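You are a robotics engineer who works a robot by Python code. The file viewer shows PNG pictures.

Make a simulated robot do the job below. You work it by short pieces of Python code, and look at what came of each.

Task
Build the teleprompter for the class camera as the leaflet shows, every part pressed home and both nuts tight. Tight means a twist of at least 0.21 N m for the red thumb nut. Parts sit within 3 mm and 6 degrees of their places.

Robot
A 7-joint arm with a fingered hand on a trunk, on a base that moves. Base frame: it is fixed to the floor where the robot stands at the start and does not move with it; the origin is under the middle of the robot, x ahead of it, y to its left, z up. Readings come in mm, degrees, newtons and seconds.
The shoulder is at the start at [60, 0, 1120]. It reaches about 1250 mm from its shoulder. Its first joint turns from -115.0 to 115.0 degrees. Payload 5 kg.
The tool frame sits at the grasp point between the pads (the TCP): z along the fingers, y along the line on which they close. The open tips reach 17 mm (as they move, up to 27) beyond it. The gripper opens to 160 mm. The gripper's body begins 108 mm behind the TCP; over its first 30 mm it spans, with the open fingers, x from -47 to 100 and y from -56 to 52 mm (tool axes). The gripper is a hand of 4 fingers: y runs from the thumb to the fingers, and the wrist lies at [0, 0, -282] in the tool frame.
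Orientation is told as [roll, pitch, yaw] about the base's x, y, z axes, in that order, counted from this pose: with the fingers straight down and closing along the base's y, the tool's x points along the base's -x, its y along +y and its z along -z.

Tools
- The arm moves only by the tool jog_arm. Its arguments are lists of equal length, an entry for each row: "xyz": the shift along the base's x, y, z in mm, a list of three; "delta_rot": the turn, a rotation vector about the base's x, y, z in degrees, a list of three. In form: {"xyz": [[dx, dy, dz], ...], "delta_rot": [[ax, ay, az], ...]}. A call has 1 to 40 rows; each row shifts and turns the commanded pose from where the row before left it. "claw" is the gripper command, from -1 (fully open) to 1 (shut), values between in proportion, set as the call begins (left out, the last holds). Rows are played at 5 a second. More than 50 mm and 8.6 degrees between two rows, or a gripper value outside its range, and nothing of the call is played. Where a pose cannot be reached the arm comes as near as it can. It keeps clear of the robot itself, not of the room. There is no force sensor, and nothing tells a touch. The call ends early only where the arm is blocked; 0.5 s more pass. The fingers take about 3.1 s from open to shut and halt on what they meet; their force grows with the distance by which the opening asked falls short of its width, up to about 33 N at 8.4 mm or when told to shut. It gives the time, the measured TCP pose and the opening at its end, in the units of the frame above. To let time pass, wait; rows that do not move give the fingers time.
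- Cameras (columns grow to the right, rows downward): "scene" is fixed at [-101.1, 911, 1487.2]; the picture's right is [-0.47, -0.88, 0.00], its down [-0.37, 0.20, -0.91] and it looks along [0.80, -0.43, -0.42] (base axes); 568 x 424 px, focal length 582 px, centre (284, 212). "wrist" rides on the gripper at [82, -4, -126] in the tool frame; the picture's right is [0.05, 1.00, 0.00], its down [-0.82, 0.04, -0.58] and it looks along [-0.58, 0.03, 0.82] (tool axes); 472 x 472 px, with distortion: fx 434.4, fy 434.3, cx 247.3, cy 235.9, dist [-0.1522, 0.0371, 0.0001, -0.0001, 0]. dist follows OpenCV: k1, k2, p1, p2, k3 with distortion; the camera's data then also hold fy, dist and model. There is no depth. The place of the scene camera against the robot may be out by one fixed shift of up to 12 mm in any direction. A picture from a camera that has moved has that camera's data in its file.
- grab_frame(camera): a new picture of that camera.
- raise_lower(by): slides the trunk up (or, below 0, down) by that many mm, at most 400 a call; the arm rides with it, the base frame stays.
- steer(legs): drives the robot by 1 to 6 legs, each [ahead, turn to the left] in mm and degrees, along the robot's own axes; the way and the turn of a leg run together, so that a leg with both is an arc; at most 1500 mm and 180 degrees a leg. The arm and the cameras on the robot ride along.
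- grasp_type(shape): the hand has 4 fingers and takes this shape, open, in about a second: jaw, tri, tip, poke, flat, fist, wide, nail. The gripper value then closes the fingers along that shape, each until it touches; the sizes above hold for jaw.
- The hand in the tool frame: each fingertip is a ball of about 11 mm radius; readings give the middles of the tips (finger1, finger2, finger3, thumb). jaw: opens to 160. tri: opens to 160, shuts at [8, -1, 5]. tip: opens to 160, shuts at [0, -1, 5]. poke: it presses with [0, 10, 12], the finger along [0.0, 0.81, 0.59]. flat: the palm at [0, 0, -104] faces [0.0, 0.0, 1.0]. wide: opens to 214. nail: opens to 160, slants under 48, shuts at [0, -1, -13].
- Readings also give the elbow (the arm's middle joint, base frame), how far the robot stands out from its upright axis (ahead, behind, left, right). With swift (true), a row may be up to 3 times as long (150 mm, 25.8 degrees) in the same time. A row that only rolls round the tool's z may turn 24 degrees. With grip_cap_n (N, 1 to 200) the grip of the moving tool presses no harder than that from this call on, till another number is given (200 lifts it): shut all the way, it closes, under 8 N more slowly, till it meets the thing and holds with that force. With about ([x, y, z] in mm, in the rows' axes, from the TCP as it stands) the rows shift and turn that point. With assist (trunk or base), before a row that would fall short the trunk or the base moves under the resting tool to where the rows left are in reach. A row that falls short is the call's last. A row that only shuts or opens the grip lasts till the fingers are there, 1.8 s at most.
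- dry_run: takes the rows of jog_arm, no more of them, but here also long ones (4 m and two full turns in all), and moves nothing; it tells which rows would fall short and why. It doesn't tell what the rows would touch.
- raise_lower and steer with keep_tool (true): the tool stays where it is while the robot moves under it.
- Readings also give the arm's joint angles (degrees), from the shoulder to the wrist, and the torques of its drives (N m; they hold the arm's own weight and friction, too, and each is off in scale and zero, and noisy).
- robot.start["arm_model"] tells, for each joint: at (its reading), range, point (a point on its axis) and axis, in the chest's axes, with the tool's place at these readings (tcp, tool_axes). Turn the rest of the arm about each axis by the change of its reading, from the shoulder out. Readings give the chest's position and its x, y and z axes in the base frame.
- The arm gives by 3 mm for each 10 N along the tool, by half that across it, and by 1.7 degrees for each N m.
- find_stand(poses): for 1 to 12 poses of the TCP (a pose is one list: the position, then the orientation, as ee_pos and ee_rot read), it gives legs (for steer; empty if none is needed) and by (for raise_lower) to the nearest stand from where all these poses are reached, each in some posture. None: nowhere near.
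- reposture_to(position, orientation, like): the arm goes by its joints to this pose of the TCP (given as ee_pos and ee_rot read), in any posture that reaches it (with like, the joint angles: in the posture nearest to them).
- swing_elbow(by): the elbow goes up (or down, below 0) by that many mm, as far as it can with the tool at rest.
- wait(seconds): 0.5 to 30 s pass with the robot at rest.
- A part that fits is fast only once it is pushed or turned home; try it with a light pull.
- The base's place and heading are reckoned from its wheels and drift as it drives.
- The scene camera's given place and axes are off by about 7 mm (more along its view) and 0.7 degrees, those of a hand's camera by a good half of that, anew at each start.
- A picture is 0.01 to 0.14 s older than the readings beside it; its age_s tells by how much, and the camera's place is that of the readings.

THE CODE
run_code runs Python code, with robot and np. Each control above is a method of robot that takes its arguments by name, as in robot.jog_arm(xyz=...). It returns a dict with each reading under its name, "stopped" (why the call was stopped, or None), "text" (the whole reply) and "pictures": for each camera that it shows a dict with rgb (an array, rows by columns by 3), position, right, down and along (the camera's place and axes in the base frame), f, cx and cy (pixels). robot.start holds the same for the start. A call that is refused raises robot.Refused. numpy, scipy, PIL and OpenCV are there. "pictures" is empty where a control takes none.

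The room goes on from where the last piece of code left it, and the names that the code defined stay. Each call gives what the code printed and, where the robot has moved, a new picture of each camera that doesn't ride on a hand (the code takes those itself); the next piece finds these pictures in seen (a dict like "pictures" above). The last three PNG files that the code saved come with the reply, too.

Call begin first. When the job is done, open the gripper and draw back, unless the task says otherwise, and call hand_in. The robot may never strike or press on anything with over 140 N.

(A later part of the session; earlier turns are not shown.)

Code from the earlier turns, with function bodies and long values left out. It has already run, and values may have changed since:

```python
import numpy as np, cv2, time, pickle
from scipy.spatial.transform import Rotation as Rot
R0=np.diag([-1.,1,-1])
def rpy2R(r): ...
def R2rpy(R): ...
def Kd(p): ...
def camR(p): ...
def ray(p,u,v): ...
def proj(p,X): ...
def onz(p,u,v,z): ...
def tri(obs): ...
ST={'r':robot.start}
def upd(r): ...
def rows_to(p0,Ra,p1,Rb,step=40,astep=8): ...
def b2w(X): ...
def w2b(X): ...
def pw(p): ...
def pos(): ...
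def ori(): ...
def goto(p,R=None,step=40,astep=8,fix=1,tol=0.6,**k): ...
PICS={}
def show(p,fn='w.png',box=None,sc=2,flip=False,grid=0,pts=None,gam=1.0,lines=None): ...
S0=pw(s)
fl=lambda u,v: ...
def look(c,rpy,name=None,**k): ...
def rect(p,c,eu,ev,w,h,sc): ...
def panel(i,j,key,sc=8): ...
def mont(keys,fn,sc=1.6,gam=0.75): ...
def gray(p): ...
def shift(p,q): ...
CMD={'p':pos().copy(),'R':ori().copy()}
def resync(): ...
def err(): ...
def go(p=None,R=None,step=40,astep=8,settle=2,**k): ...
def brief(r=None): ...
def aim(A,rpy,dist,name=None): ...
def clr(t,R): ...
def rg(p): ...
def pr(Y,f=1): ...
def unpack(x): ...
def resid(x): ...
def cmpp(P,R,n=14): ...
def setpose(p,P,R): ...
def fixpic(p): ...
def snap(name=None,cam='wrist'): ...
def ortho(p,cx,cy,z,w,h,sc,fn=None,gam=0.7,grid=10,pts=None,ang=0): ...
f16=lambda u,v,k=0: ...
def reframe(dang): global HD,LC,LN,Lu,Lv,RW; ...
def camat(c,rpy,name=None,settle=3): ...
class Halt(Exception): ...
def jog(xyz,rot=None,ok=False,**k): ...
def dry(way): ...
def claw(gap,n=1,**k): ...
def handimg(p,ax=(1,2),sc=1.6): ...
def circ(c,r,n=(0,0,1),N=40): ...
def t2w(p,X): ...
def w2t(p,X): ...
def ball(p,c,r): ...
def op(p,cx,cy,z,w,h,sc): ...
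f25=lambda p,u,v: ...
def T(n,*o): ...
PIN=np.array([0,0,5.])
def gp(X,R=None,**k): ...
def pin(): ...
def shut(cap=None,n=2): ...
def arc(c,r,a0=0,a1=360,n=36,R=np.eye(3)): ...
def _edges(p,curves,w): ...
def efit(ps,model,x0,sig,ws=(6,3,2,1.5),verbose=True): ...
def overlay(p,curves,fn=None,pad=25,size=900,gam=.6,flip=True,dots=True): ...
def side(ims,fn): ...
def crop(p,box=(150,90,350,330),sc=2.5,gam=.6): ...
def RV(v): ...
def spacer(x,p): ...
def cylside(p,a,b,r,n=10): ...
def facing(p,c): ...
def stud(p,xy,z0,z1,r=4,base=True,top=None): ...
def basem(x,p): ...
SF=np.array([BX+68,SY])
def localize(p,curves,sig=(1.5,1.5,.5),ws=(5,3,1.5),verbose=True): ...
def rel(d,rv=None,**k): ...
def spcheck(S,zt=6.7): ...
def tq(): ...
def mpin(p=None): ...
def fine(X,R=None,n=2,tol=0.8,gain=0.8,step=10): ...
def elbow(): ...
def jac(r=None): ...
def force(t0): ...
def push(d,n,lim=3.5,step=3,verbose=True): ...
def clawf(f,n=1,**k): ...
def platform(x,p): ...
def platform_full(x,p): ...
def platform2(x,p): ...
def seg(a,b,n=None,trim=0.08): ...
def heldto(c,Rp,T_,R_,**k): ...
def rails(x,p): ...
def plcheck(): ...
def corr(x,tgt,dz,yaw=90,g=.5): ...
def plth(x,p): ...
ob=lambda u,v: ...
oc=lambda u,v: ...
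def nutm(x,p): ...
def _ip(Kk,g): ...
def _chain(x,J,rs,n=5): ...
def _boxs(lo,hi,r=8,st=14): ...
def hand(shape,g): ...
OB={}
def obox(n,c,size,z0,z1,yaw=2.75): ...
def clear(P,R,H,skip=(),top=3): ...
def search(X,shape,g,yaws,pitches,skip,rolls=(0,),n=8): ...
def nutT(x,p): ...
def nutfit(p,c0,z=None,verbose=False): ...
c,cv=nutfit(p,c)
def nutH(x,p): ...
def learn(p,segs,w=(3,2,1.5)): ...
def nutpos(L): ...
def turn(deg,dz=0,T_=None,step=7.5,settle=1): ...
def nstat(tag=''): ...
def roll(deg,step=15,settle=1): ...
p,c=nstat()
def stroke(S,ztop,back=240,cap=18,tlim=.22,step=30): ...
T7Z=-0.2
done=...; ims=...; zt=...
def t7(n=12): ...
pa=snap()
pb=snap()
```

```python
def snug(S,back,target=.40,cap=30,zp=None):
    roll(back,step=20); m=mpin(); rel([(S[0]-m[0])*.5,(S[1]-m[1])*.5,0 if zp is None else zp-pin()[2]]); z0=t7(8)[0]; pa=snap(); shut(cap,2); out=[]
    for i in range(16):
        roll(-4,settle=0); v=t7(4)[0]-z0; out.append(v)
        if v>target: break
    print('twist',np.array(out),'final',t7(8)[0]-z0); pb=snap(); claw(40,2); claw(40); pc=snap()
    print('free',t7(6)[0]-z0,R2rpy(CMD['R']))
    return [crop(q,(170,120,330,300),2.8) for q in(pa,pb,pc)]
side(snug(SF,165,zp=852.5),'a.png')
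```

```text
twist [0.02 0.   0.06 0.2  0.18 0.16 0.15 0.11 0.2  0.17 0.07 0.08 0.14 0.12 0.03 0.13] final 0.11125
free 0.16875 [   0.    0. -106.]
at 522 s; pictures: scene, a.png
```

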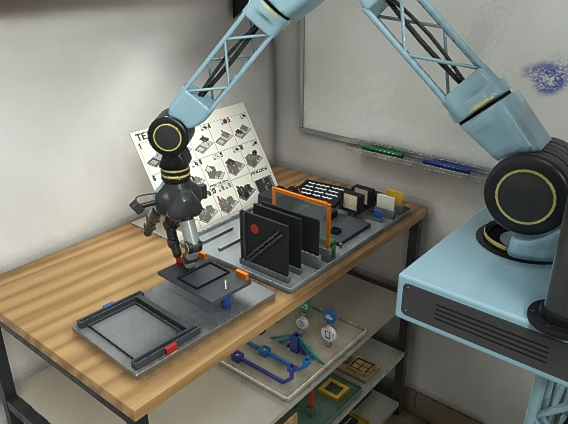

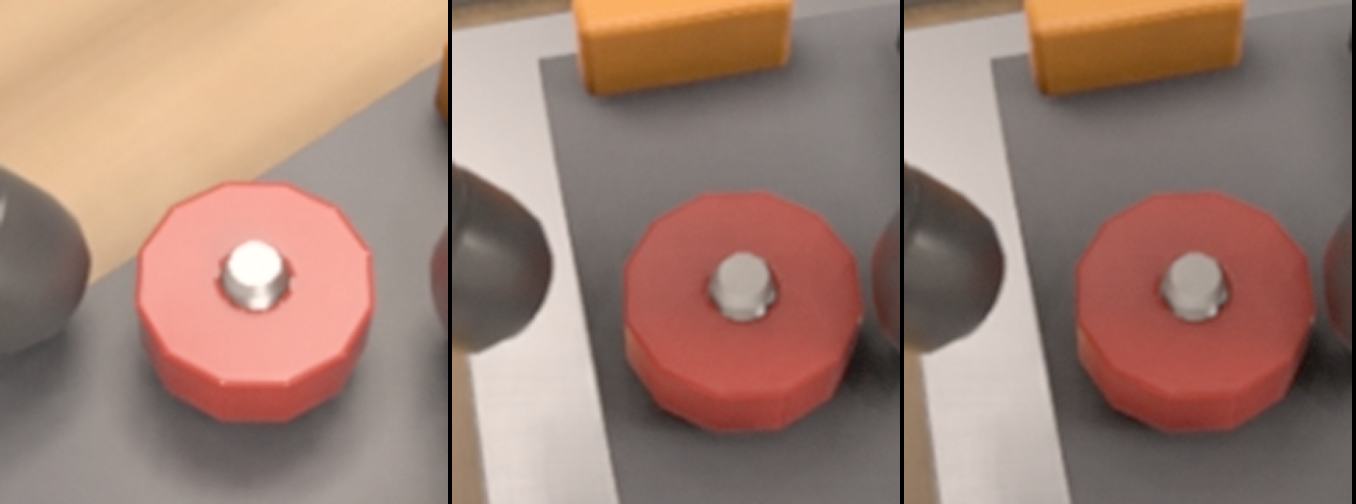

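```python
brief(); print(ST['r']['text']); print(mpin(),pin()); t0=tq()
rel([0,0,3]); brief(); print(mpin(),force(t0),ST['r']['fingertips'])
t0=tq(); rel([0,0,3]); brief(); print(mpin(),force(t0),ST['r']['fingertips'])
p=snap(); show(p,'a.png',flip=True,gam=.6)
```

```text
t 521.7 pos [678.34 262.59 860.9 ] rpy [  -0.1   -0.2 -105.2] gap 39.3 err [ 1.12 -1.13  3.4 ] [-0.17  0.15  0.8 ] 
time: 521.7
ee_pos: [983.3, 559.1, 860.9]
ee_rot: [-0.1, -0.2, -85.8]
finger_gap: 39.3
shape: tip
fingertips: [[30.4, 125.2, -14.8], [0.1, 30.3, 7.1], [-29.6, 123.4, -13.0], [-0.3, -31.8, 4.4]]
joint angles: [-4.5, 41.7, 21.0, 101.7, -21.6, 40.8, 54.8]
joint torques: [-4.46, -32.63, 7.92, -6.21, 1.99, 1.5, -0.03]
elbow: [798.9, 284.0, 1467.3]
joints allow a turn about the tool's z of: [180.0, -260.0]
trunk travel left (down, up): [-475.0, 515.0]
robot x, y, heading: [430.8, 86.1, 21.9]
stands out: [838.0, 310.0, 350.0, 350.0]
chest position: [425.4, 88.8, 1119.7]
chest axes: [[0.9286, 0.371, -0.0003], [-0.371, 0.9286, 0.0002], [0.0003, -0.0001, 1.0]]
[678.61 260.45 855.24] [677.21 263.72 852.5 ]
t 522.6 pos [678.12 262.88 861.  ] rpy [   0.1    0.  -105.3] gap 39.7 err [ 0.91 -0.84  0.5 ] [-0.03 -0.1   0.7 ] 
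[678.53 261.47 856.  ] [-0.25  2.44 -5.    0.08  0.05 -0.13] [[30.4, 125.2, -14.8], [0.1, 30.3, 7.1], [-29.6, 123.4, -13.0], [-0.1, -33.1, 4.1]]
t 523.4 pos [678.43 262.24 863.2 ] rpy [   0.1    0.  -105.3] gap 40.2 err [ 1.21 -1.47 -0.3 ] [-0.03 -0.1   0.7 ] 
[677.94 261.42 858.76] [-2.64  0.56  0.05  0.04 -0.05  0.05] [[30.4, 125.2, -14.8], [0.1, 30.3, 7.1], [-29.6, 123.4, -13.0], [-0.1, -33.1, 4.1]]
at 523 s; pictures: scene, a.png
```

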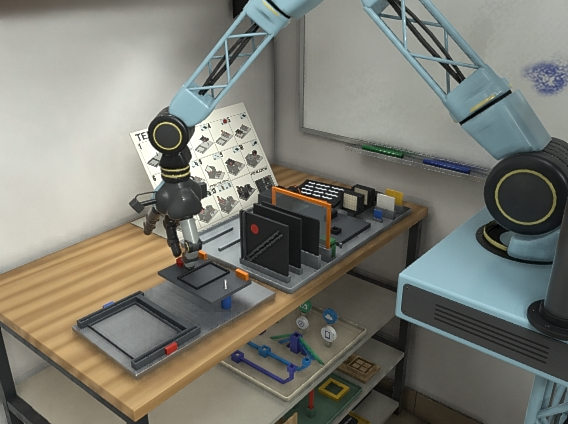

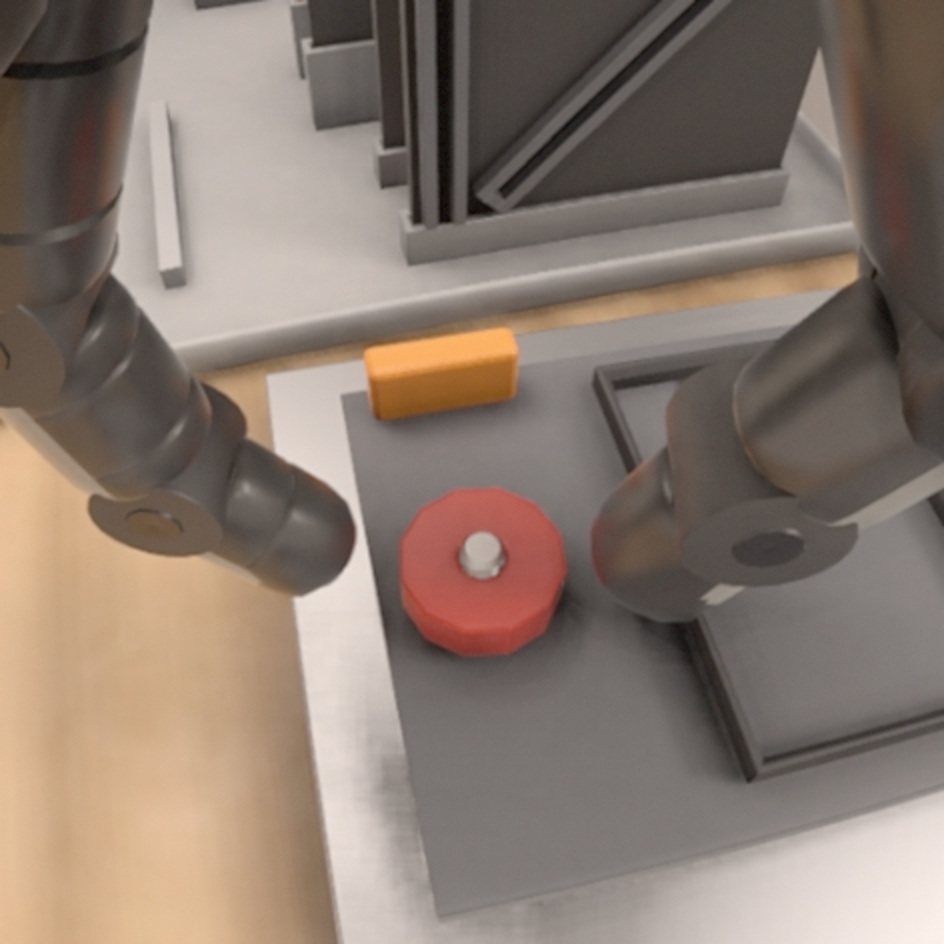

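```python
def snug(S,back,target=.40,cap=30,zp=855):
    roll(back,step=20); m=mpin(); rel([(S[0]-m[0])*.6,(S[1]-m[1])*.6,zp-pin()[2]]); z0=t7(8)[0]; print(mpin()); pa=snap(); r=shut(cap,2); out=[]
    print('gap',r['finger_gap']); assert r['finger_gap']<30
    for i in range(12):
        roll(-3,settle=0); v=t7(4)[0]-z0; out.append(v)
        if v>target: break
    print('twist',np.array(out),'final',t7(8)[0]-z0,'gap',ST['r']['finger_gap'],err()); pb=snap(); claw(40,2); claw(40); pc=snap()
    print('free',t7(6)[0]-z0,R2rpy(CMD['R']))
    return [crop(q,(170,120,330,300),2.8) for q in(pa,pb,pc)]
side(snug(SF,-56,zp=854.8),'a.png')
```

```text
[676.46 264.17 855.32]
gap 23.4
twist [0.22 0.25 0.23 0.27 0.23 0.26 0.32 0.31 0.31 0.31 0.39 0.38] final 0.4 gap 23.7 (array([-0.99, -0.34,  0.8 ]), array([ 0.13, -0.25,  1.  ]))
free -0.05208333333333334 [  0.   0. 162.]
at 557 s; pictures: scene, a.png
```

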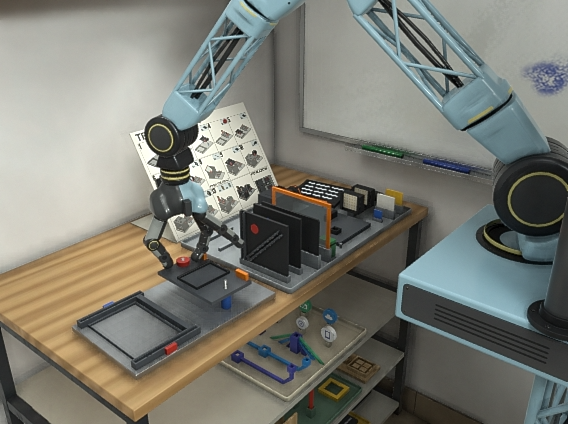

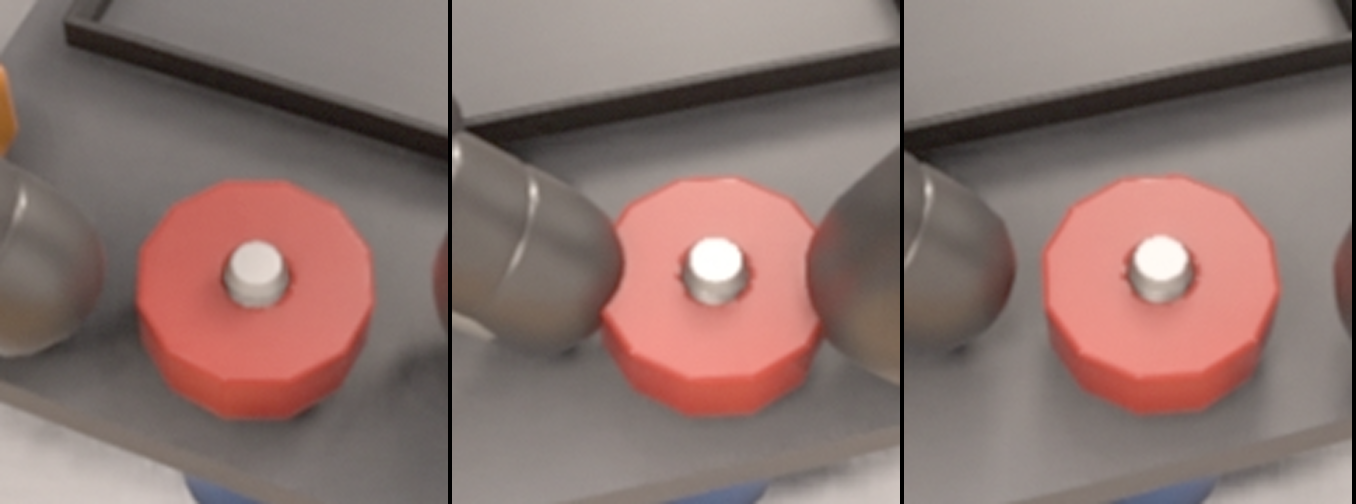

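```python
rel([0,0,70],step=15); roll(198,step=20); OB.pop('nutA')
upd(robot.grasp_type(shape='tip')); claw(38,2); claw(38)
gp([640,200,1010],[0,0,0]); gp([600,-110,1010],[0,0,60]); 
RB=rpy2R([0,-19,110]); NB=np.array([586.6,-83.8,798.])
print([clear(NB-RB@(PIN+[0,0,d]),RB,hand('tip',38),('nutB',),2) for d in(0,30,70,110,150,190)])
gp(NB-RB[:,2]*200,RB); gp(NB-RB[:,2]*35,RB,step=20); brief(); print(elbow(),ST['r']['joint angles'])
p=snap('g'); c,cv=nutfit(p,NB); print(c,mpin(p)-pin())
show(p,'a.png',flip=True,gam=.6,lines=[proj(p,c) for c in cv])
```

```text
[[(np.float64(-6.5), 'floor', 'f1idle'), (np.float64(-4.5), 'table', 'f1idle')], [(np.float64(18.0), 'batt', 'f2'), (np.float64(21.5), 'roof', 'f2')], [(np.float64(43.3), 'batt', 'f2'), (np.float64(43.7), 'glass', 'thumb')], [(np.float64(56.1), 'glass', 'thumb'), (np.float64(79.8), 'batt', 'f2')], [(np.float64(69.1), 'glass', 'thumb'), (np.float64(116.2), 'back', 'thumb')], [(np.float64(92.2), 'glass', 'thumb'), (np.float64(140.9), 'back', 'thumb')]]
STOPPED stopped in row 8: the arm was blocked; the commanded pose is now the measured one
time: 573.3
ee_pos: [1025.9, 179.1, 883.7]
ee_rot: [-0.1, -19.1, 129.6]
finger_gap: 36.4
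shape: tip
fingertips: [[29.6, 124.8, -15.0], [-0.3, 29.1, 7.1], [-30.0, 123.1, -13.1], [0.2, -32.0, 3.5]]
joint angles: [74.8, 75.3, 82.5, 112.7, -60.0, 72.4, -167.0]
joint torques: [-0.9, -35.66, 26.95, -7.16, -2.09, 2.58, 0.48]
elbow: [807.3, -251.1, 1240.1]
joints allow a turn about the tool's z of: [360.0, -10.0]
trunk travel left (down, up): [-475.0, 515.0]
robot x, y, heading: [430.8, 86.1, 21.9]
stands out: [683.0, 310.0, 350.0, 548.0]
chest position: [427.1, 89.2, 1119.8]
chest axes: [[0.9286, 0.3712, 0.0], [-0.3712, 0.9286, -0.0008], [-0.0003, 0.0008, 1.0]]
stopped in row 8: the arm was blocked; the commanded pose is now the measured one
Traceback (most recent call last):
  File "code69", line 7, in <module>
    gp(NB-RB[:,2]*200,RB); gp(NB-RB[:,2]*35,RB,step=20); brief(); print(elbow(),ST['r']['joint angles'])
                           ~~^^^^^^^^^^^^^^^^^^^^^^^^^^
  File "code25", line 7, in gp
    return go(np.array(X,float)-R@PIN,R,**k)
  File "code12", line 22, in go
    r=jog(x[i:i+40],a[i:i+40],**k)
  File "code20", line 11, in jog
    if not ok: raise Halt('move ended short')
               ^^^^^^^^^^^^^^^^^^^^^^^^^^^^^^
Halt: move ended short
at 573 s; pictures: scene
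```

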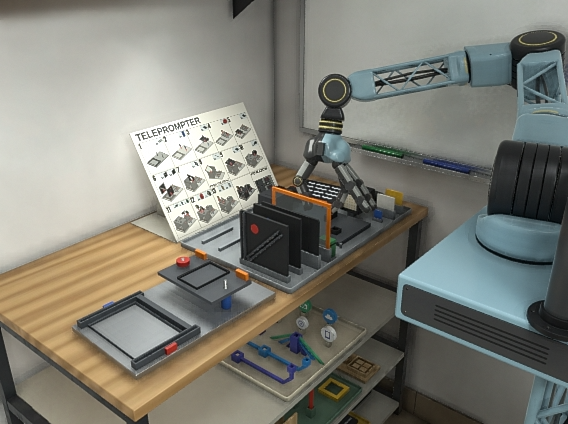

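```python
upd(robot.wait(seconds=1)); print(tq(),elbow())
r=jog([[0,8,20]]*2,[[0,0,-5]]*2); print(elbow(),ST['r']['stands out'],tq())
r=jog([[0,8,20]]*4,[[0,0,-8]]*4); print(elbow(),ST['r']['stands out'],tq())
gp([600,-50,1010],[0,0,20]); print(elbow(),ST['r']['stands out'],ST['r']['joint angles'])
r=upd(robot.swing_elbow(by=150)); print(r['text']); brief()
s_=snap(cam='scene'); side([cv2.resize(q['rgb'][0:260,290:568],None,fx=2.6,fy=2.6,interpolation=cv2.INTER_CUBIC) for q in(S0,s_)],'a.png')
```

```text
[ -1.48 -36.14  19.11  -5.63   0.74  -0.19  -0.17] [ 242.51 -441.52 1245.5 ]
[ 233.07 -437.03 1280.  ] [679.0, 310.0, 350.0, 544.0] [ -1.89 -34.21  18.92  -6.36   0.73  -0.43  -0.09]
[ 186.1 -401.2 1378.7] [668.0, 310.0, 350.0, 511.0] [ -1.95 -29.44  16.25 -11.05   0.56  -0.83  -0.2 ]
[ 244.41 -261.53 1498.2 ] [669.0, 310.0, 350.0, 367.0] [64.8, 39.0, 74.8, 116.9, -44.4, 60.3, -75.3]
time: 580.3
ee_pos: [1016.0, 237.2, 1015.0]
ee_rot: [-0.1, 0.2, 39.3]
finger_gap: 36.4
shape: tip
fingertips: [[29.6, 124.8, -15.0], [-0.3, 29.1, 7.1], [-30.0, 123.1, -13.1], [0.2, -32.0, 3.5]]
joint angles: [38.4, 19.9, 35.3, 116.9, -15.5, 47.9, -101.6]
joint torques: [-1.59, -25.89, 2.62, -18.85, -0.18, -0.02, -0.12]
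elbow: [684.9, 77.6, 1576.1]
out of reach, approached as far as the arm can: row 1
trunk travel left (down, up): [-474.0, 516.0]
robot x, y, heading: [430.7, 86.1, 21.9]
stands out: [661.0, 310.0, 350.0, 350.0]
chest position: [425.7, 88.7, 1117.7]
chest axes: [[0.9286, 0.3711, 0.0], [-0.3711, 0.9286, 0.0001], [0.0, -0.0001, 1.0]]
t 580.3 pos [ 602.26  -51.89 1015.  ] rpy [-0.1  0.2 19.9] gap 36.4 err [ 2.26 -1.89 -0.  ] [-0.16  0.15 -0.1 ]
at 580 s; pictures: scene, a.png
```

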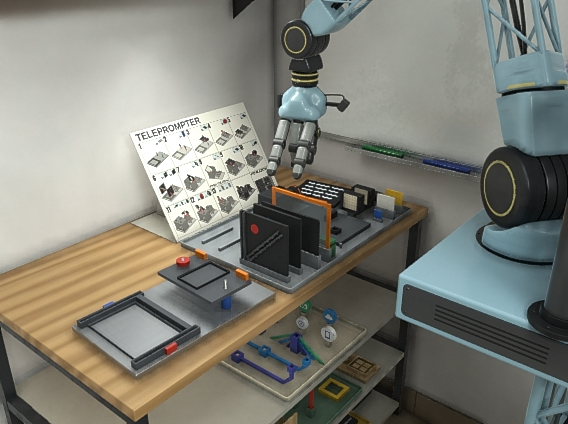

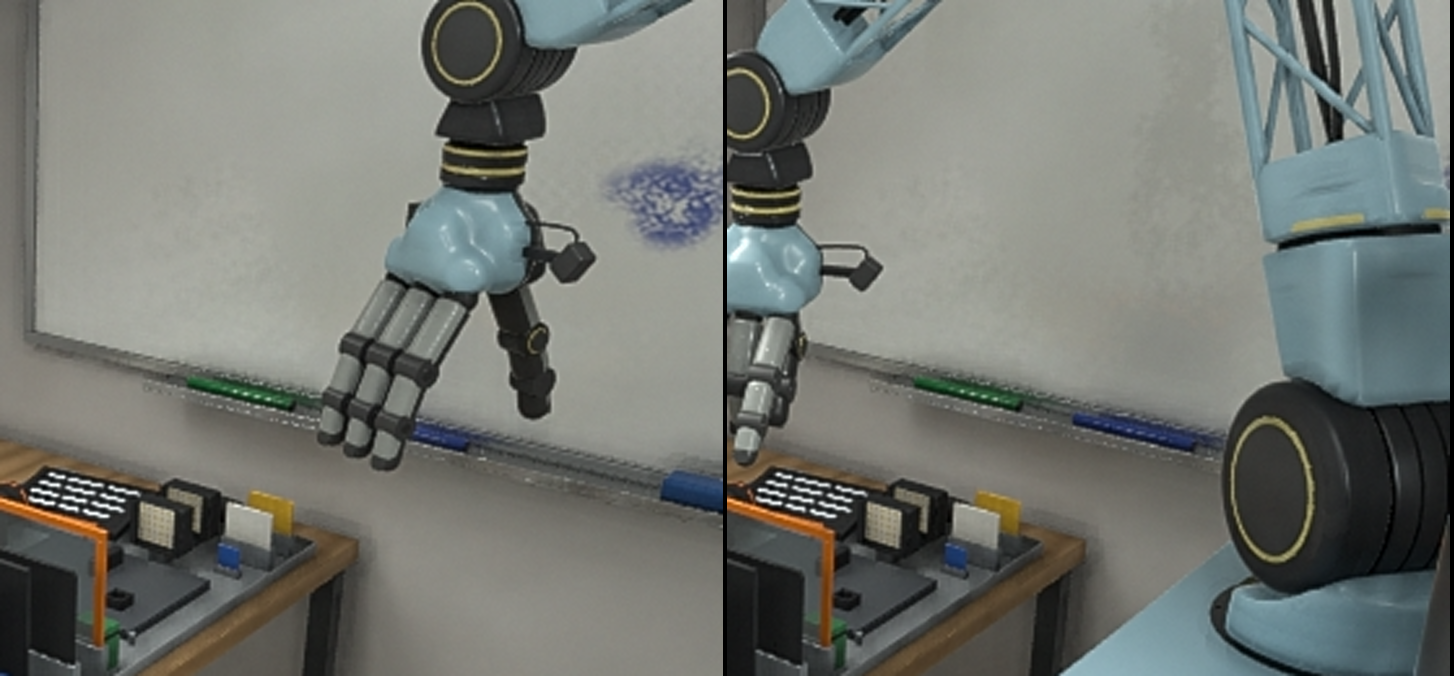

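```python
_jog=jog
def jog(xyz,rot=None,**k):
    xyz=np.atleast_2d(np.array(xyz,float)); rot=np.zeros_like(xyz) if rot is None else np.atleast_2d(np.array(rot,float))
    i=0
    while i<len(xyz):
        ey=elbow()[1]; n=12 if ey>-60 else (6 if ey>-200 else 3)
        j=i+n
        while j<len(xyz) and not xyz[j].any() and not rot[j].any(): j+=1
        r=_jog(xyz[i:j],rot[i:j],**k); i=j
        if elbow()[1]<-345 and elbow()[1]<ey-1: raise Halt('elbow near the wall %s'%elbow())
    return r
def rebias(n=6):
    E=[];A=[]
    for i in range(n):
        d=np.roll([4.,0,0],i//2)*(-1)**i; jog([d,[0,0,0]]); E.append(mpin()-pin()); A.append(err()[1])
    print('bias',np.mean(E,0),np.mean(A,0)); CMD['p']=CMD['p']+np.mean(E,0); CMD['R']=RV(np.mean(A,0))@CMD['R']
def yawto(y,cur):
    roll(y-cur,step=18,settle=0)
rebias()
gp([590,-120,1010],[0,0,0]); roll(-250,step=18); print(elbow(),ST['r']['joint angles'])
dry([(NB-RB@(PIN+[0,0,200]),RB),(NB-RB@PIN,RB)])
```

```text
bias [ 1.72 -1.84 -0.32] [-0.17  0.17 -0.1 ]
[ 248.62    1.5  1580.6 ] [0.1, 17.6, -18.1, 116.9, 7.3, 46.8, 140.2]
every row is in reach
fingertips at the last pose, as now bent (base frame): [[939.0, 96.0, 807.0], [990.0, 184.0, 796.0], [903.0, 141.0, 825.0], [1037.0, 222.0, 799.0]]
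at 589 s; pictures: scene
```

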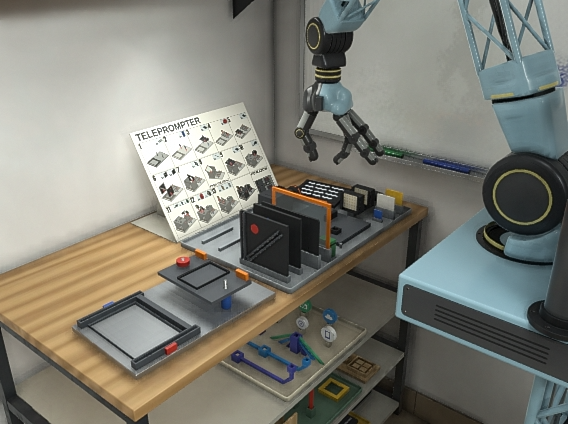

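```python
gp(NB-RB[:,2]*200,RB); gp(NB-RB[:,2]*35,RB,step=20); brief(); print(elbow(),ST['r']['joint angles'])
p=snap('g'); c,cv=nutfit(p,NB); print(c,mpin(p)-pin())
show(p,'a.png',flip=True,gam=.6,lines=[proj(p,c) for c in cv])
```

```text
t 592.6 pos [590.78 -96.83 835.7 ] rpy [  0.1 -19.  109.9] gap 36.4 err [-0.27 -0.79 -0.12] [-0.03  0.09 -0.07] 
[ 386.95  -68.41 1484.9 ] [13.9, 38.0, -8.4, 113.9, 28.8, 44.5, 117.8]
[586.58 -82.97 798.  ] [-0.52 -1.46 -0.1 ]
at 593 s; pictures: scene, a.png
```

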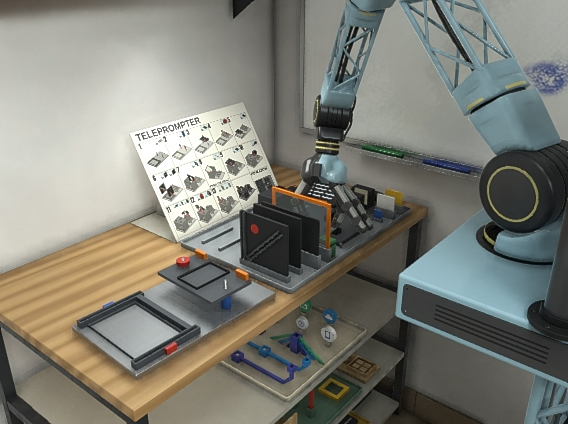

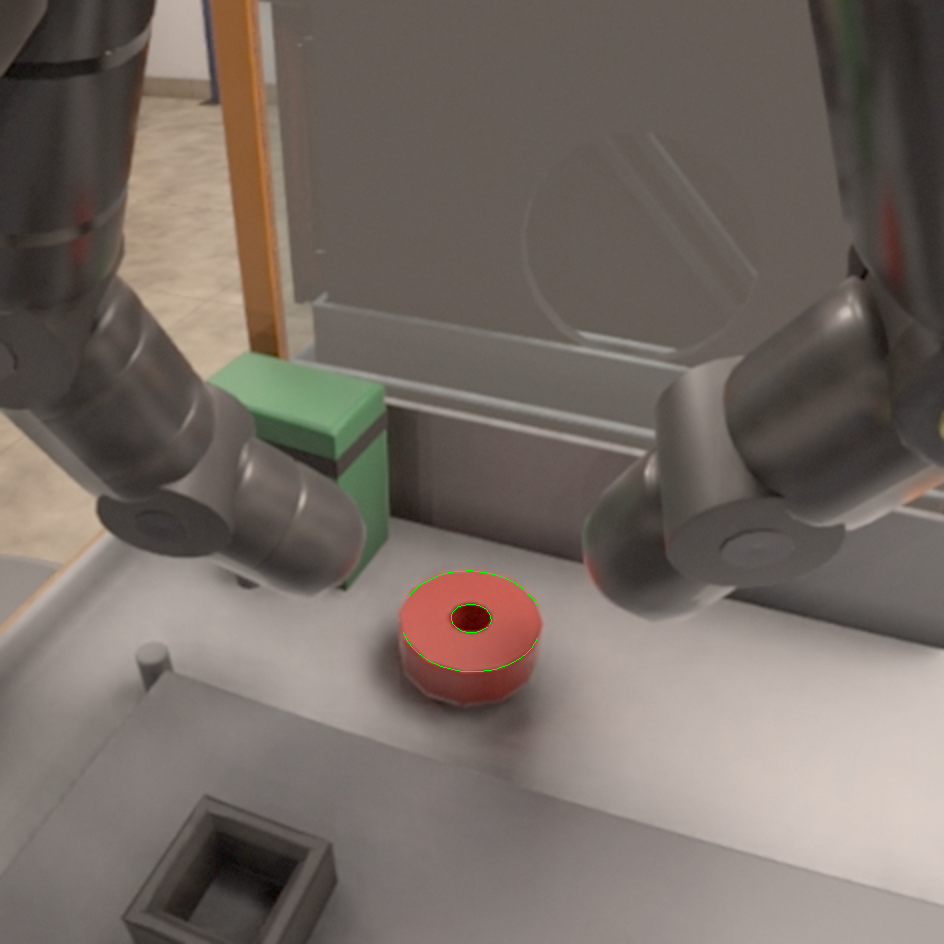

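```python
rel([0.4,1.8,0]); hit=push(RB[:,2]*8.45,4,2.5,step=4); print(mpin())
r=shut(12,2); brief(); print(r['fingertips']); p1=snap('g1')
assert r['finger_gap']<30
rel([0,0,12],step=4); rel(-RB[:,2]*25,step=8); brief(); p2=snap('g2')
side([crop(p1),crop(p2)],'a.png')
```

```text
cmd [589.96 -90.12 823.1 ] err [-0.07 -0.71  0.47] F [ 0.2  0.8 -1.1]
cmd [589.02 -87.54 815.11] err [-0.2  -0.91 -0.04] F [ 0.5  0.5 -0.1]
cmd [588.07 -84.95 807.12] err [-0.9  -0.05 -0.35] F [ 0.3  0.4 -0.9]
cmd [587.13 -82.37 799.13] err [-0.6  -1.14  2.14] F [ 1.5 -0.4  3.5]
[586.21 -84.49 800.7 ]
t 600.0 pos [585.97 -85.49 805.2 ] rpy [  0.2 -18.7 109.7] gap 23.1 err [-1.72 -1.59  1.34] [-0.35  0.08 -0.24] 
[[30.2, 113.4, -6.6], [0.1, 18.4, 6.3], [-29.9, 101.2, 1.9], [0.0, -26.1, 4.5]]
t 602.7 pos [591.54 -91.37 838.5 ] rpy [ -0.  -18.7 109.9] gap 22.3 err [ 1.06  0.17 -1.  ] [-0.28 -0.1  -0.1 ]
at 603 s; pictures: scene, a.png
```

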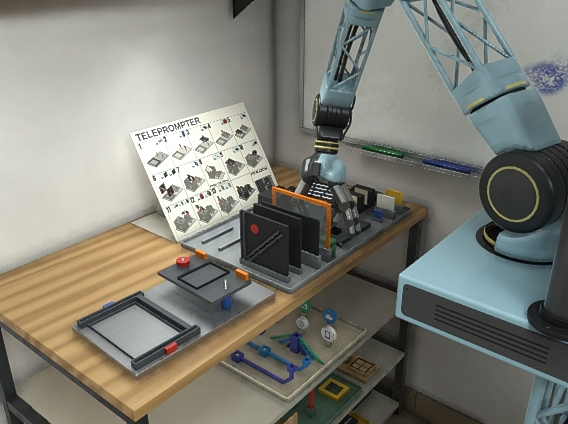

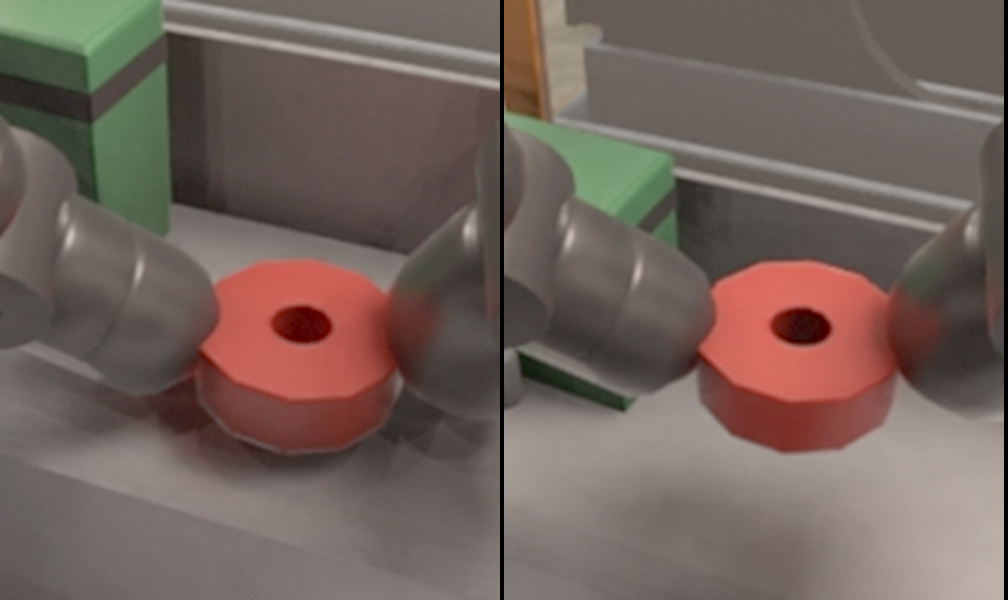

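```python
rel(-RB[:,2]*150,step=20); rel([0,20,30],step=20); gp([620,150,1010],step=30)
for i in range(4): rel([25,25,0],[0,0,49],astep=8,settle=0)
gp([790,330,850],step=25); brief(); print(ST['r']['joint angles'])
gp([790,330,806],step=10); push([0,0,-2.5],8,1.8); print(mpin())
rel([0,0,1.5]); claw(42,2); claw(42); rel([0,0,45],step=10); pa=snap('n1')
upd(robot.grasp_type(shape='tip')); claw(40,2); claw(40)
gp([789,329.5,835],[0,0,0]); pb=snap('n2')
c,cv=nutfit(pb,[789,329.5,795]); print(c,mpin(pb))
side([crop(pa),overlay(pb,cv,size=600)],'a.png')
```

```text
t 619.5 pos [789.9 330.7 854.5] rpy [  0.3 -18.9 -54.2] gap 0.0 err [ 0.85 -0.61 -0.23] [ 0.25 -0.17 -0.1 ] 
[-16.2, 52.8, 19.3, 81.2, -43.7, 54.4, 22.7]
cmd [790.  330.  803.5] err [ 0.8  -1.66 -0.23] F [-0.   0.1  0.1]
cmd [790. 330. 801.] err [-0.36 -1.04 -0.13] F [ 0.1 -0.3  0.3]
cmd [790.  330.  798.5] err [ 1.09 -1.44  0.27] F [ 1.  -0.1  0.9]
cmd [790. 330. 796.] err [ 0.08 -1.61  1.67] F [ 0.1 -0.4  3.7]
[790.56 328.86 797.48]
[791.27 328.97 795.  ] [789.61 328.56 834.38]
at 634 s; pictures: scene, a.png
```

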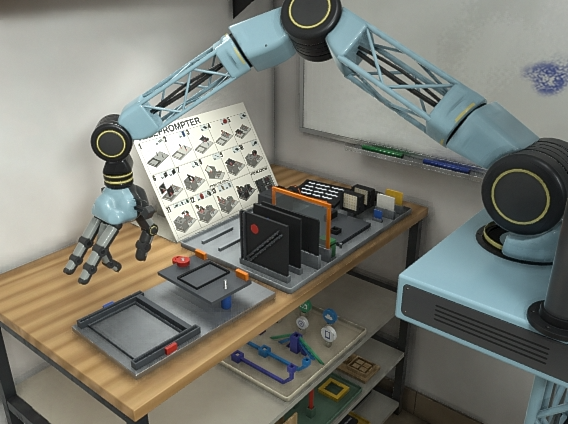

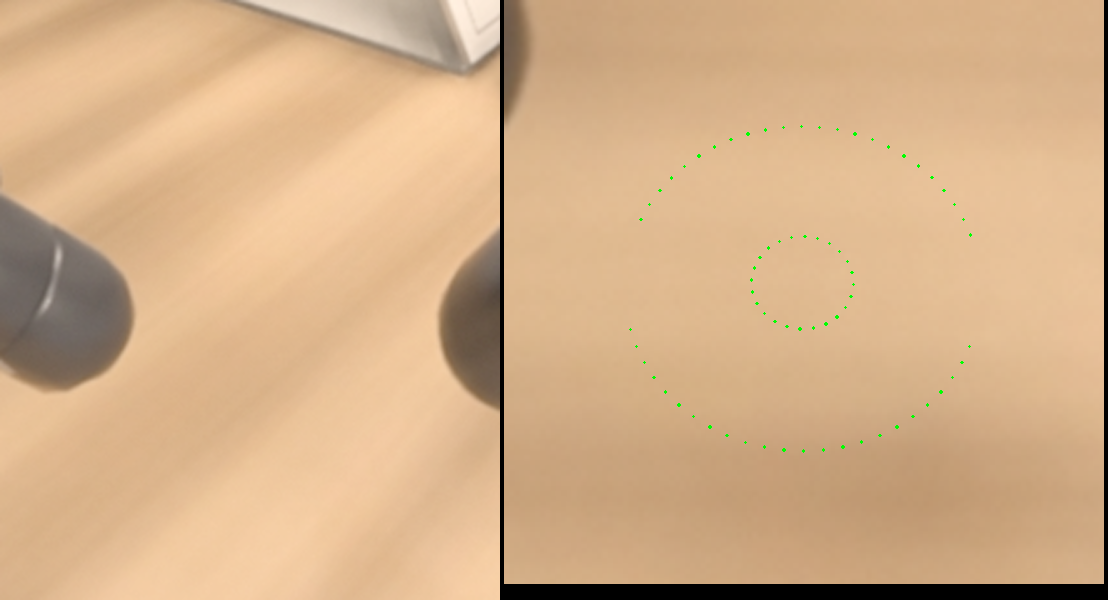

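```python
gp([760,300,980],[0,0,0]); upd(robot.grasp_type(shape='wide'))
for i,(c,rpy) in enumerate([([650,260,1170],[0,30,0]),([620,50,1170],[0,33,0]),([610,-130,1150],[0,33,0])]):
    camat(c,rpy,f'Z{i}')
mont(['Z0','Z1'],'a.png'); mont(['Z2'],'b.png',2)
```

```text
at 642 s; pictures: scene, a.png, b.png
```

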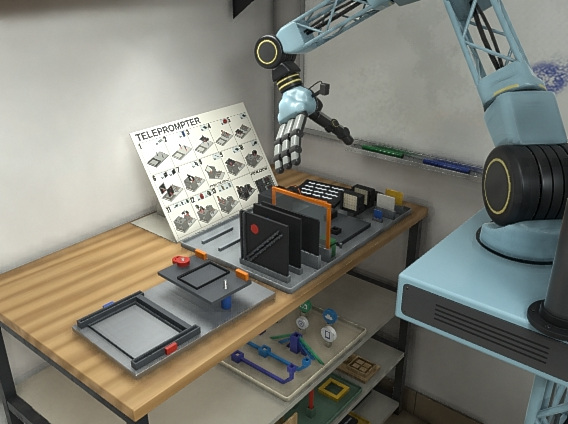

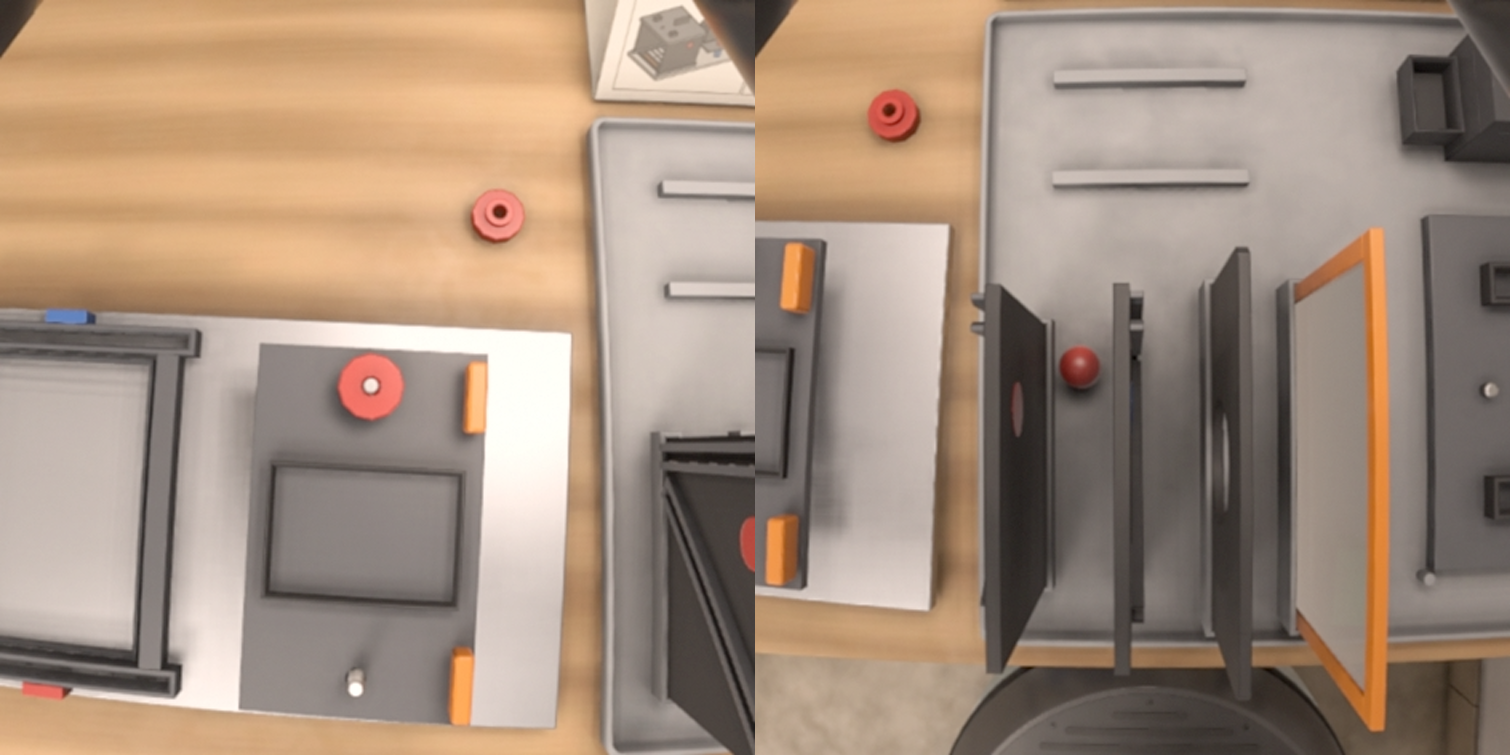

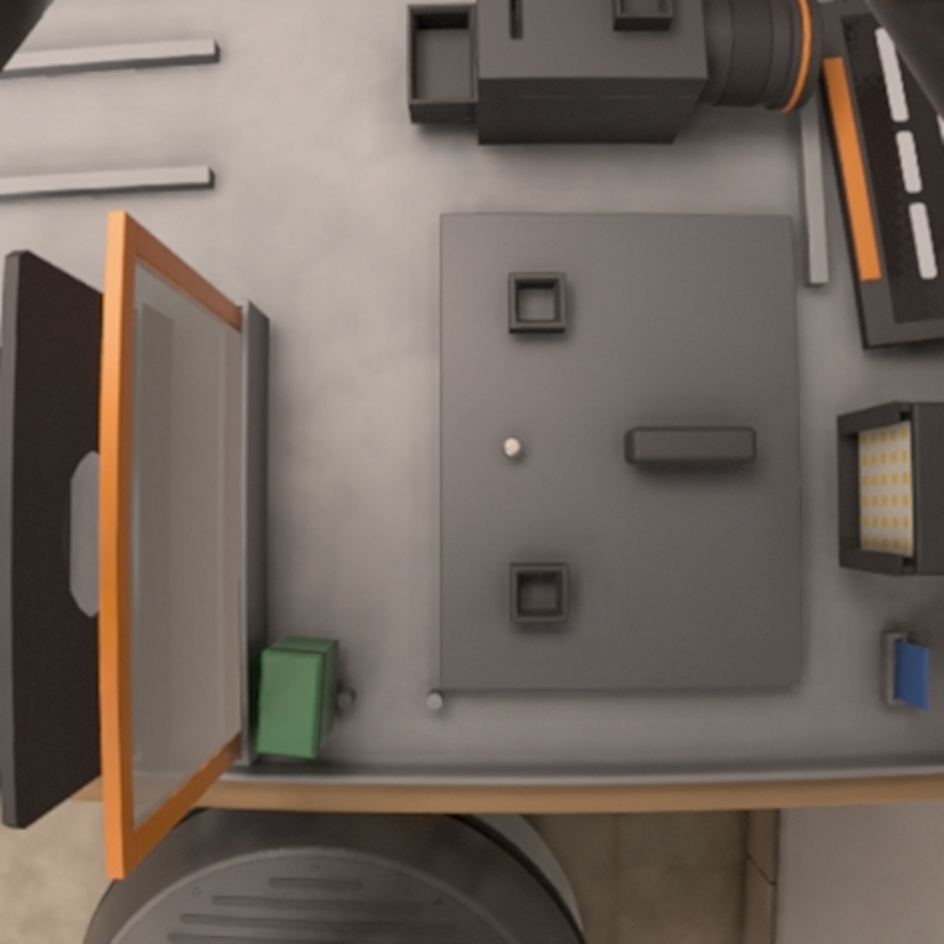

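```python
gp([680,100,1030],[0,0,0]); c=T('nut',(PICS['Z0'],*f16(499,212)),(PICS['Z1'],*f16(889,110,1)))
gp([c[0],c[1],900],[0,0,0]); upd(robot.grasp_type(shape='nail')); claw(42,2); claw(42); print(ST['r']['fingertips'])
gp([c[0]+10,c[1],850],[0,25,0]); pa=snap('n1'); gp([c[0],c[1],830],[0,0,0]); pb=snap('n2')
def nutU(x,p):
    c=np.array([x[0],x[1],x[2]]); a=facing(p,c)
    return [arc(c,14.55,a+90,a+270,24),arc(c,14.55,a-60,a+60,16),arc([x[0],x[1],x[3]],4.15,0,345,24),arc([x[0],x[1],x[3]],x[4],a+90,a+270,12)]
x=efit([pa,pb],nutU,[c[0],c[1],791,795,7],[3,3,3,3,1])
side([overlay(q,nutU(x,q),size=600,pad=30) for q in(pa,pb)],'a.png')
dry([([600,300,950],[0,0,90]),([545,310,870],[0,80,90])])
```

```text
nut [781.33 196.54 794.96] [0.38 0.38]
[[29.6, 123.7, -12.7], [0.4, 31.3, -12.3], [-29.6, 124.9, -14.6], [-0.1, -33.8, -13.4]]
fit [782.28 197.   791.91 795.79   4.25] med|res| 0.32 px, n 152/152
every row is in reach
fingertips at the last pose, as now bent (base frame): [[725.0, 526.0, 901.0], [809.0, 560.0, 872.0], [718.0, 536.0, 843.0], [870.0, 583.0, 872.0]]
at 653 s; pictures: scene, a.png
```

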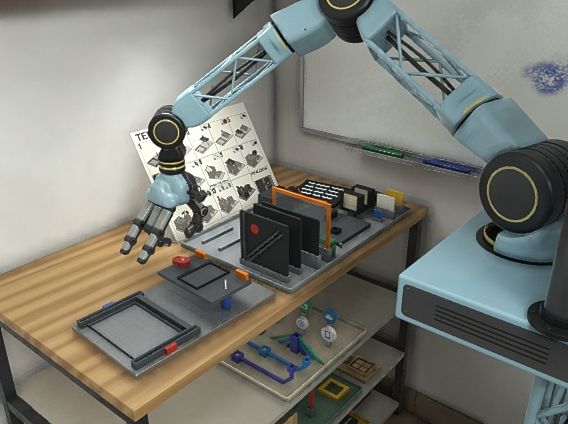

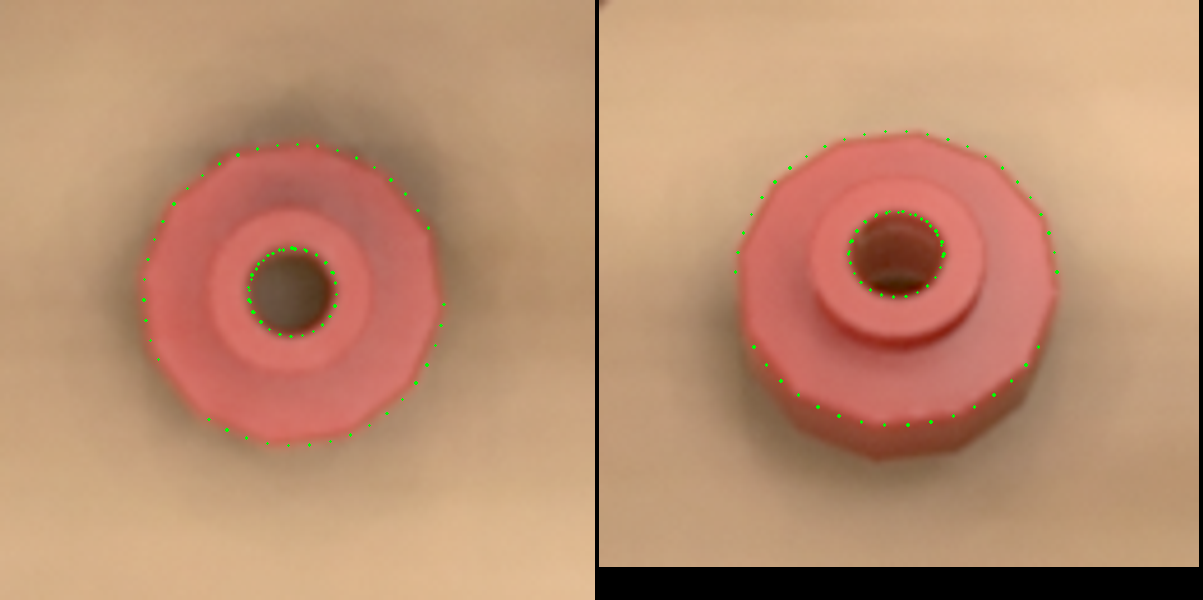

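```python
NU=np.array([782.3,197.0]); 
def nutUfit(p):
    m=lambda x,p:nutU([x[0],x[1],791.9,795.3,4.2],p)[:3]
    x=efit(p,m,NU,[3,3],ws=(6,3,2),verbose=False); return x
go([NU[0],NU[1],800],[0,0,12],step=10); p=snap(); o=nutUfit(p)-p['P'][:2]; print(o,p['P'])
rel([o[0]*.8,o[1]*.8,-11]); p=snap(); o=nutUfit(p)-p['P'][:2]; print(o,p['P'])
rel([o[0]*.6,o[1]*.6,0]); push([0,0,-1.5],8,1.2); p=snap(); print(nutUfit(p)-p['P'][:2],p['P'])
r=shut(5,4); brief(); print(r['fingertips']); p1=snap()
rel([0,0,24],step=8); brief(); print(ST['r']['fingertips']); p2=snap()
side([crop(q,(150,120,350,330),2.4) for q in(p,p1,p2)],'a.png')
```

```text
[-0.41  0.97] [781.24 196.27 799.87]
[-0.61  0.27] [782.04 196.73 788.57]
cmd [781.6  197.94 782.5 ] err [ 0.35 -2.37  0.1 ] F [-0.5 -0.2  0.9]
cmd [781.6  197.94 781.  ] err [ 0.42 -1.87  1.6 ] F [-0.9 -0.4  5.2]
[-0.75  0.21] [781.6  196.96 788.05]
t 660.4 pos [782.28 198.   787.3 ] rpy [ 0.6 -0.3 12.1] gap 12.9 err [0.68 0.06 1.3 ] [ 0.65 -0.17  0.1 ] 
[[30.0, 108.9, -1.5], [-0.5, 13.1, -11.9], [-30.3, 103.0, -0.6], [-0.3, -24.5, -13.8]]
t 661.5 pos [782.25 196.1  809.7 ] rpy [ 0.2 -0.2 12.1] gap 12.3 err [ 0.65 -1.84 -0.3 ] [ 0.24 -0.15  0.1 ] 
[[30.0, 108.9, -1.5], [-0.5, 13.1, -11.9], [-29.8, 99.9, 0.8], [0.4, -24.5, -14.0]]
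at 662 s; pictures: scene, a.png
```

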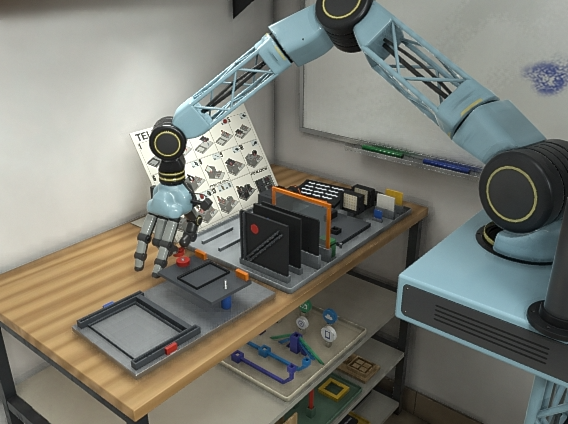

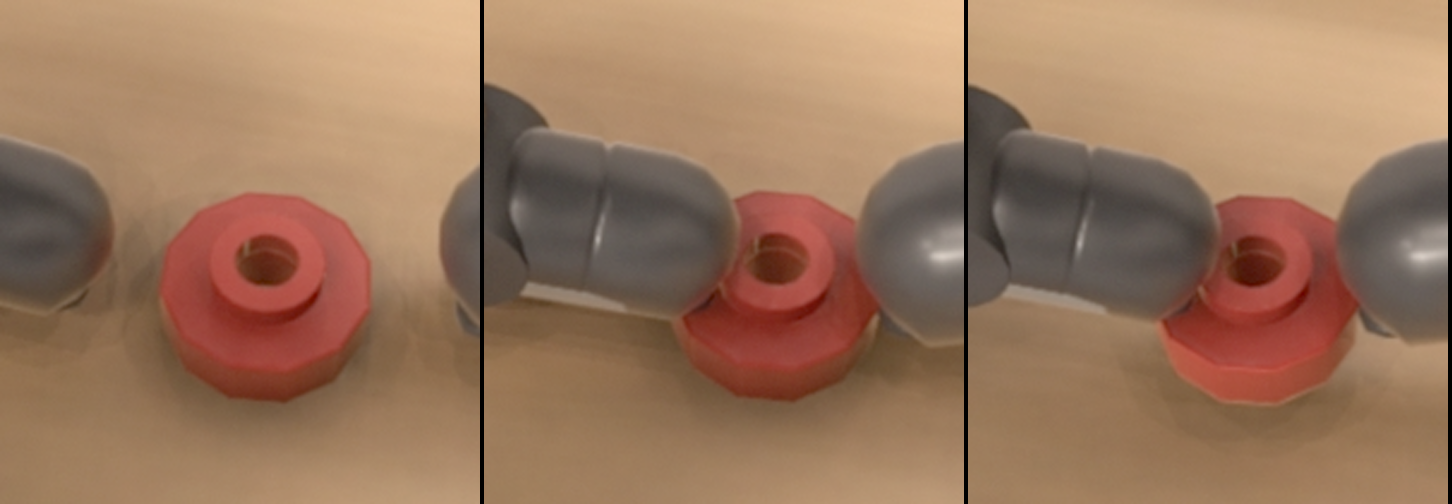

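```python
NP=np.array([0,-3,0.])
def hold(X,R,**k):
    R=np.array(R,float); R=rpy2R(R) if R.shape==(3,) else R
    return go(np.array(X,float)-R@NP,R,**k)
ims=[]
for pt,z in((15,815),(30,825),(45,835)):
    hold([770,230,z],[0,pt,12],step=10,astep=4); p=snap(); ims.append(crop(p,(150,120,350,330),2.4)); print(ST['r']['finger_gap'])
    if ST['r']['finger_gap']<5: break
side(ims,'a.png')
```

```text
12.3
12.2
12.2
at 666 s; pictures: scene, a.png
```

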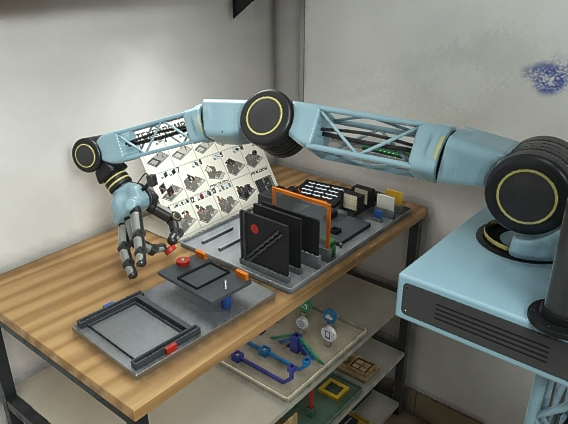

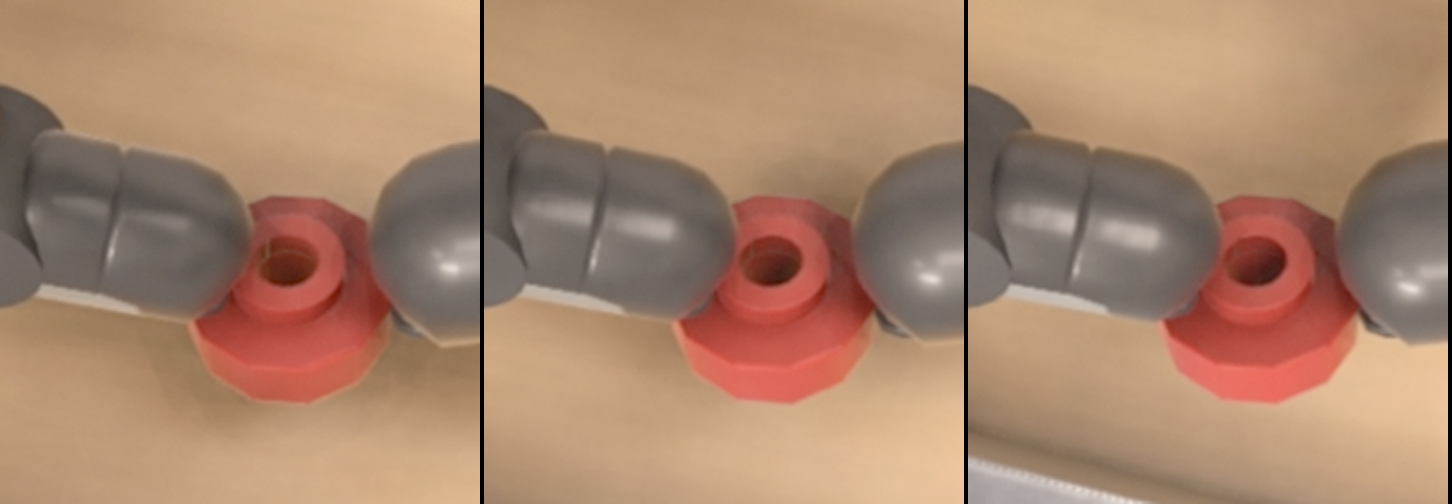

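```python
def nutN(x,p):
    R=p['Rt']@RV([x[3],x[4],0]); c=t2w(p,x[:3]); n=R[:,2]
    return [arc(c,14.55,-60,60,22,R),arc(c,14.55,150,215,12,R),arc(c-3.2*n,4.15,0,345,24,R),arc(c+10*n,14.55,-55,55,22,R),arc(c-3.2*n,7.6,-70,60,16,R)]
x=efit(p,nutN,[0,-3,-4,0,-5],[3,3,3,6,8],ws=(8,5,3,2)); a=overlay(p,nutN(x,p),size=600)
NR=RV([x[3],x[4],0]); NP=x[:3]+5*NR[:,2]; print(NP)
hold([740,300,860],[0,20,12],step=15,astep=4); hold([700,330,900],[0,15,50],step=15,astep=5); hold([600,340,910],[0,25,90],step=15,astep=5)
print(ST['r']['finger_gap'],elbow(),ST['r']['joint angles'])
Rt_=rpy2R([0,90,90])@NR.T; print(R2rpy(Rt_))
side([a,crop(snap())],'a.png')
```

```text
fit [-0.79 -2.68 -1.69  3.85  2.83] med|res| 0.49 px, n 95/96
[-0.55 -3.02  3.29]
12.0 [ 437.99  109.64 1429.  ] [-8.6, 48.2, 42.3, 96.2, -48.6, 75.2, -106.3]
[ 1.93 87.17 88.07]
at 673 s; pictures: scene, a.png
```

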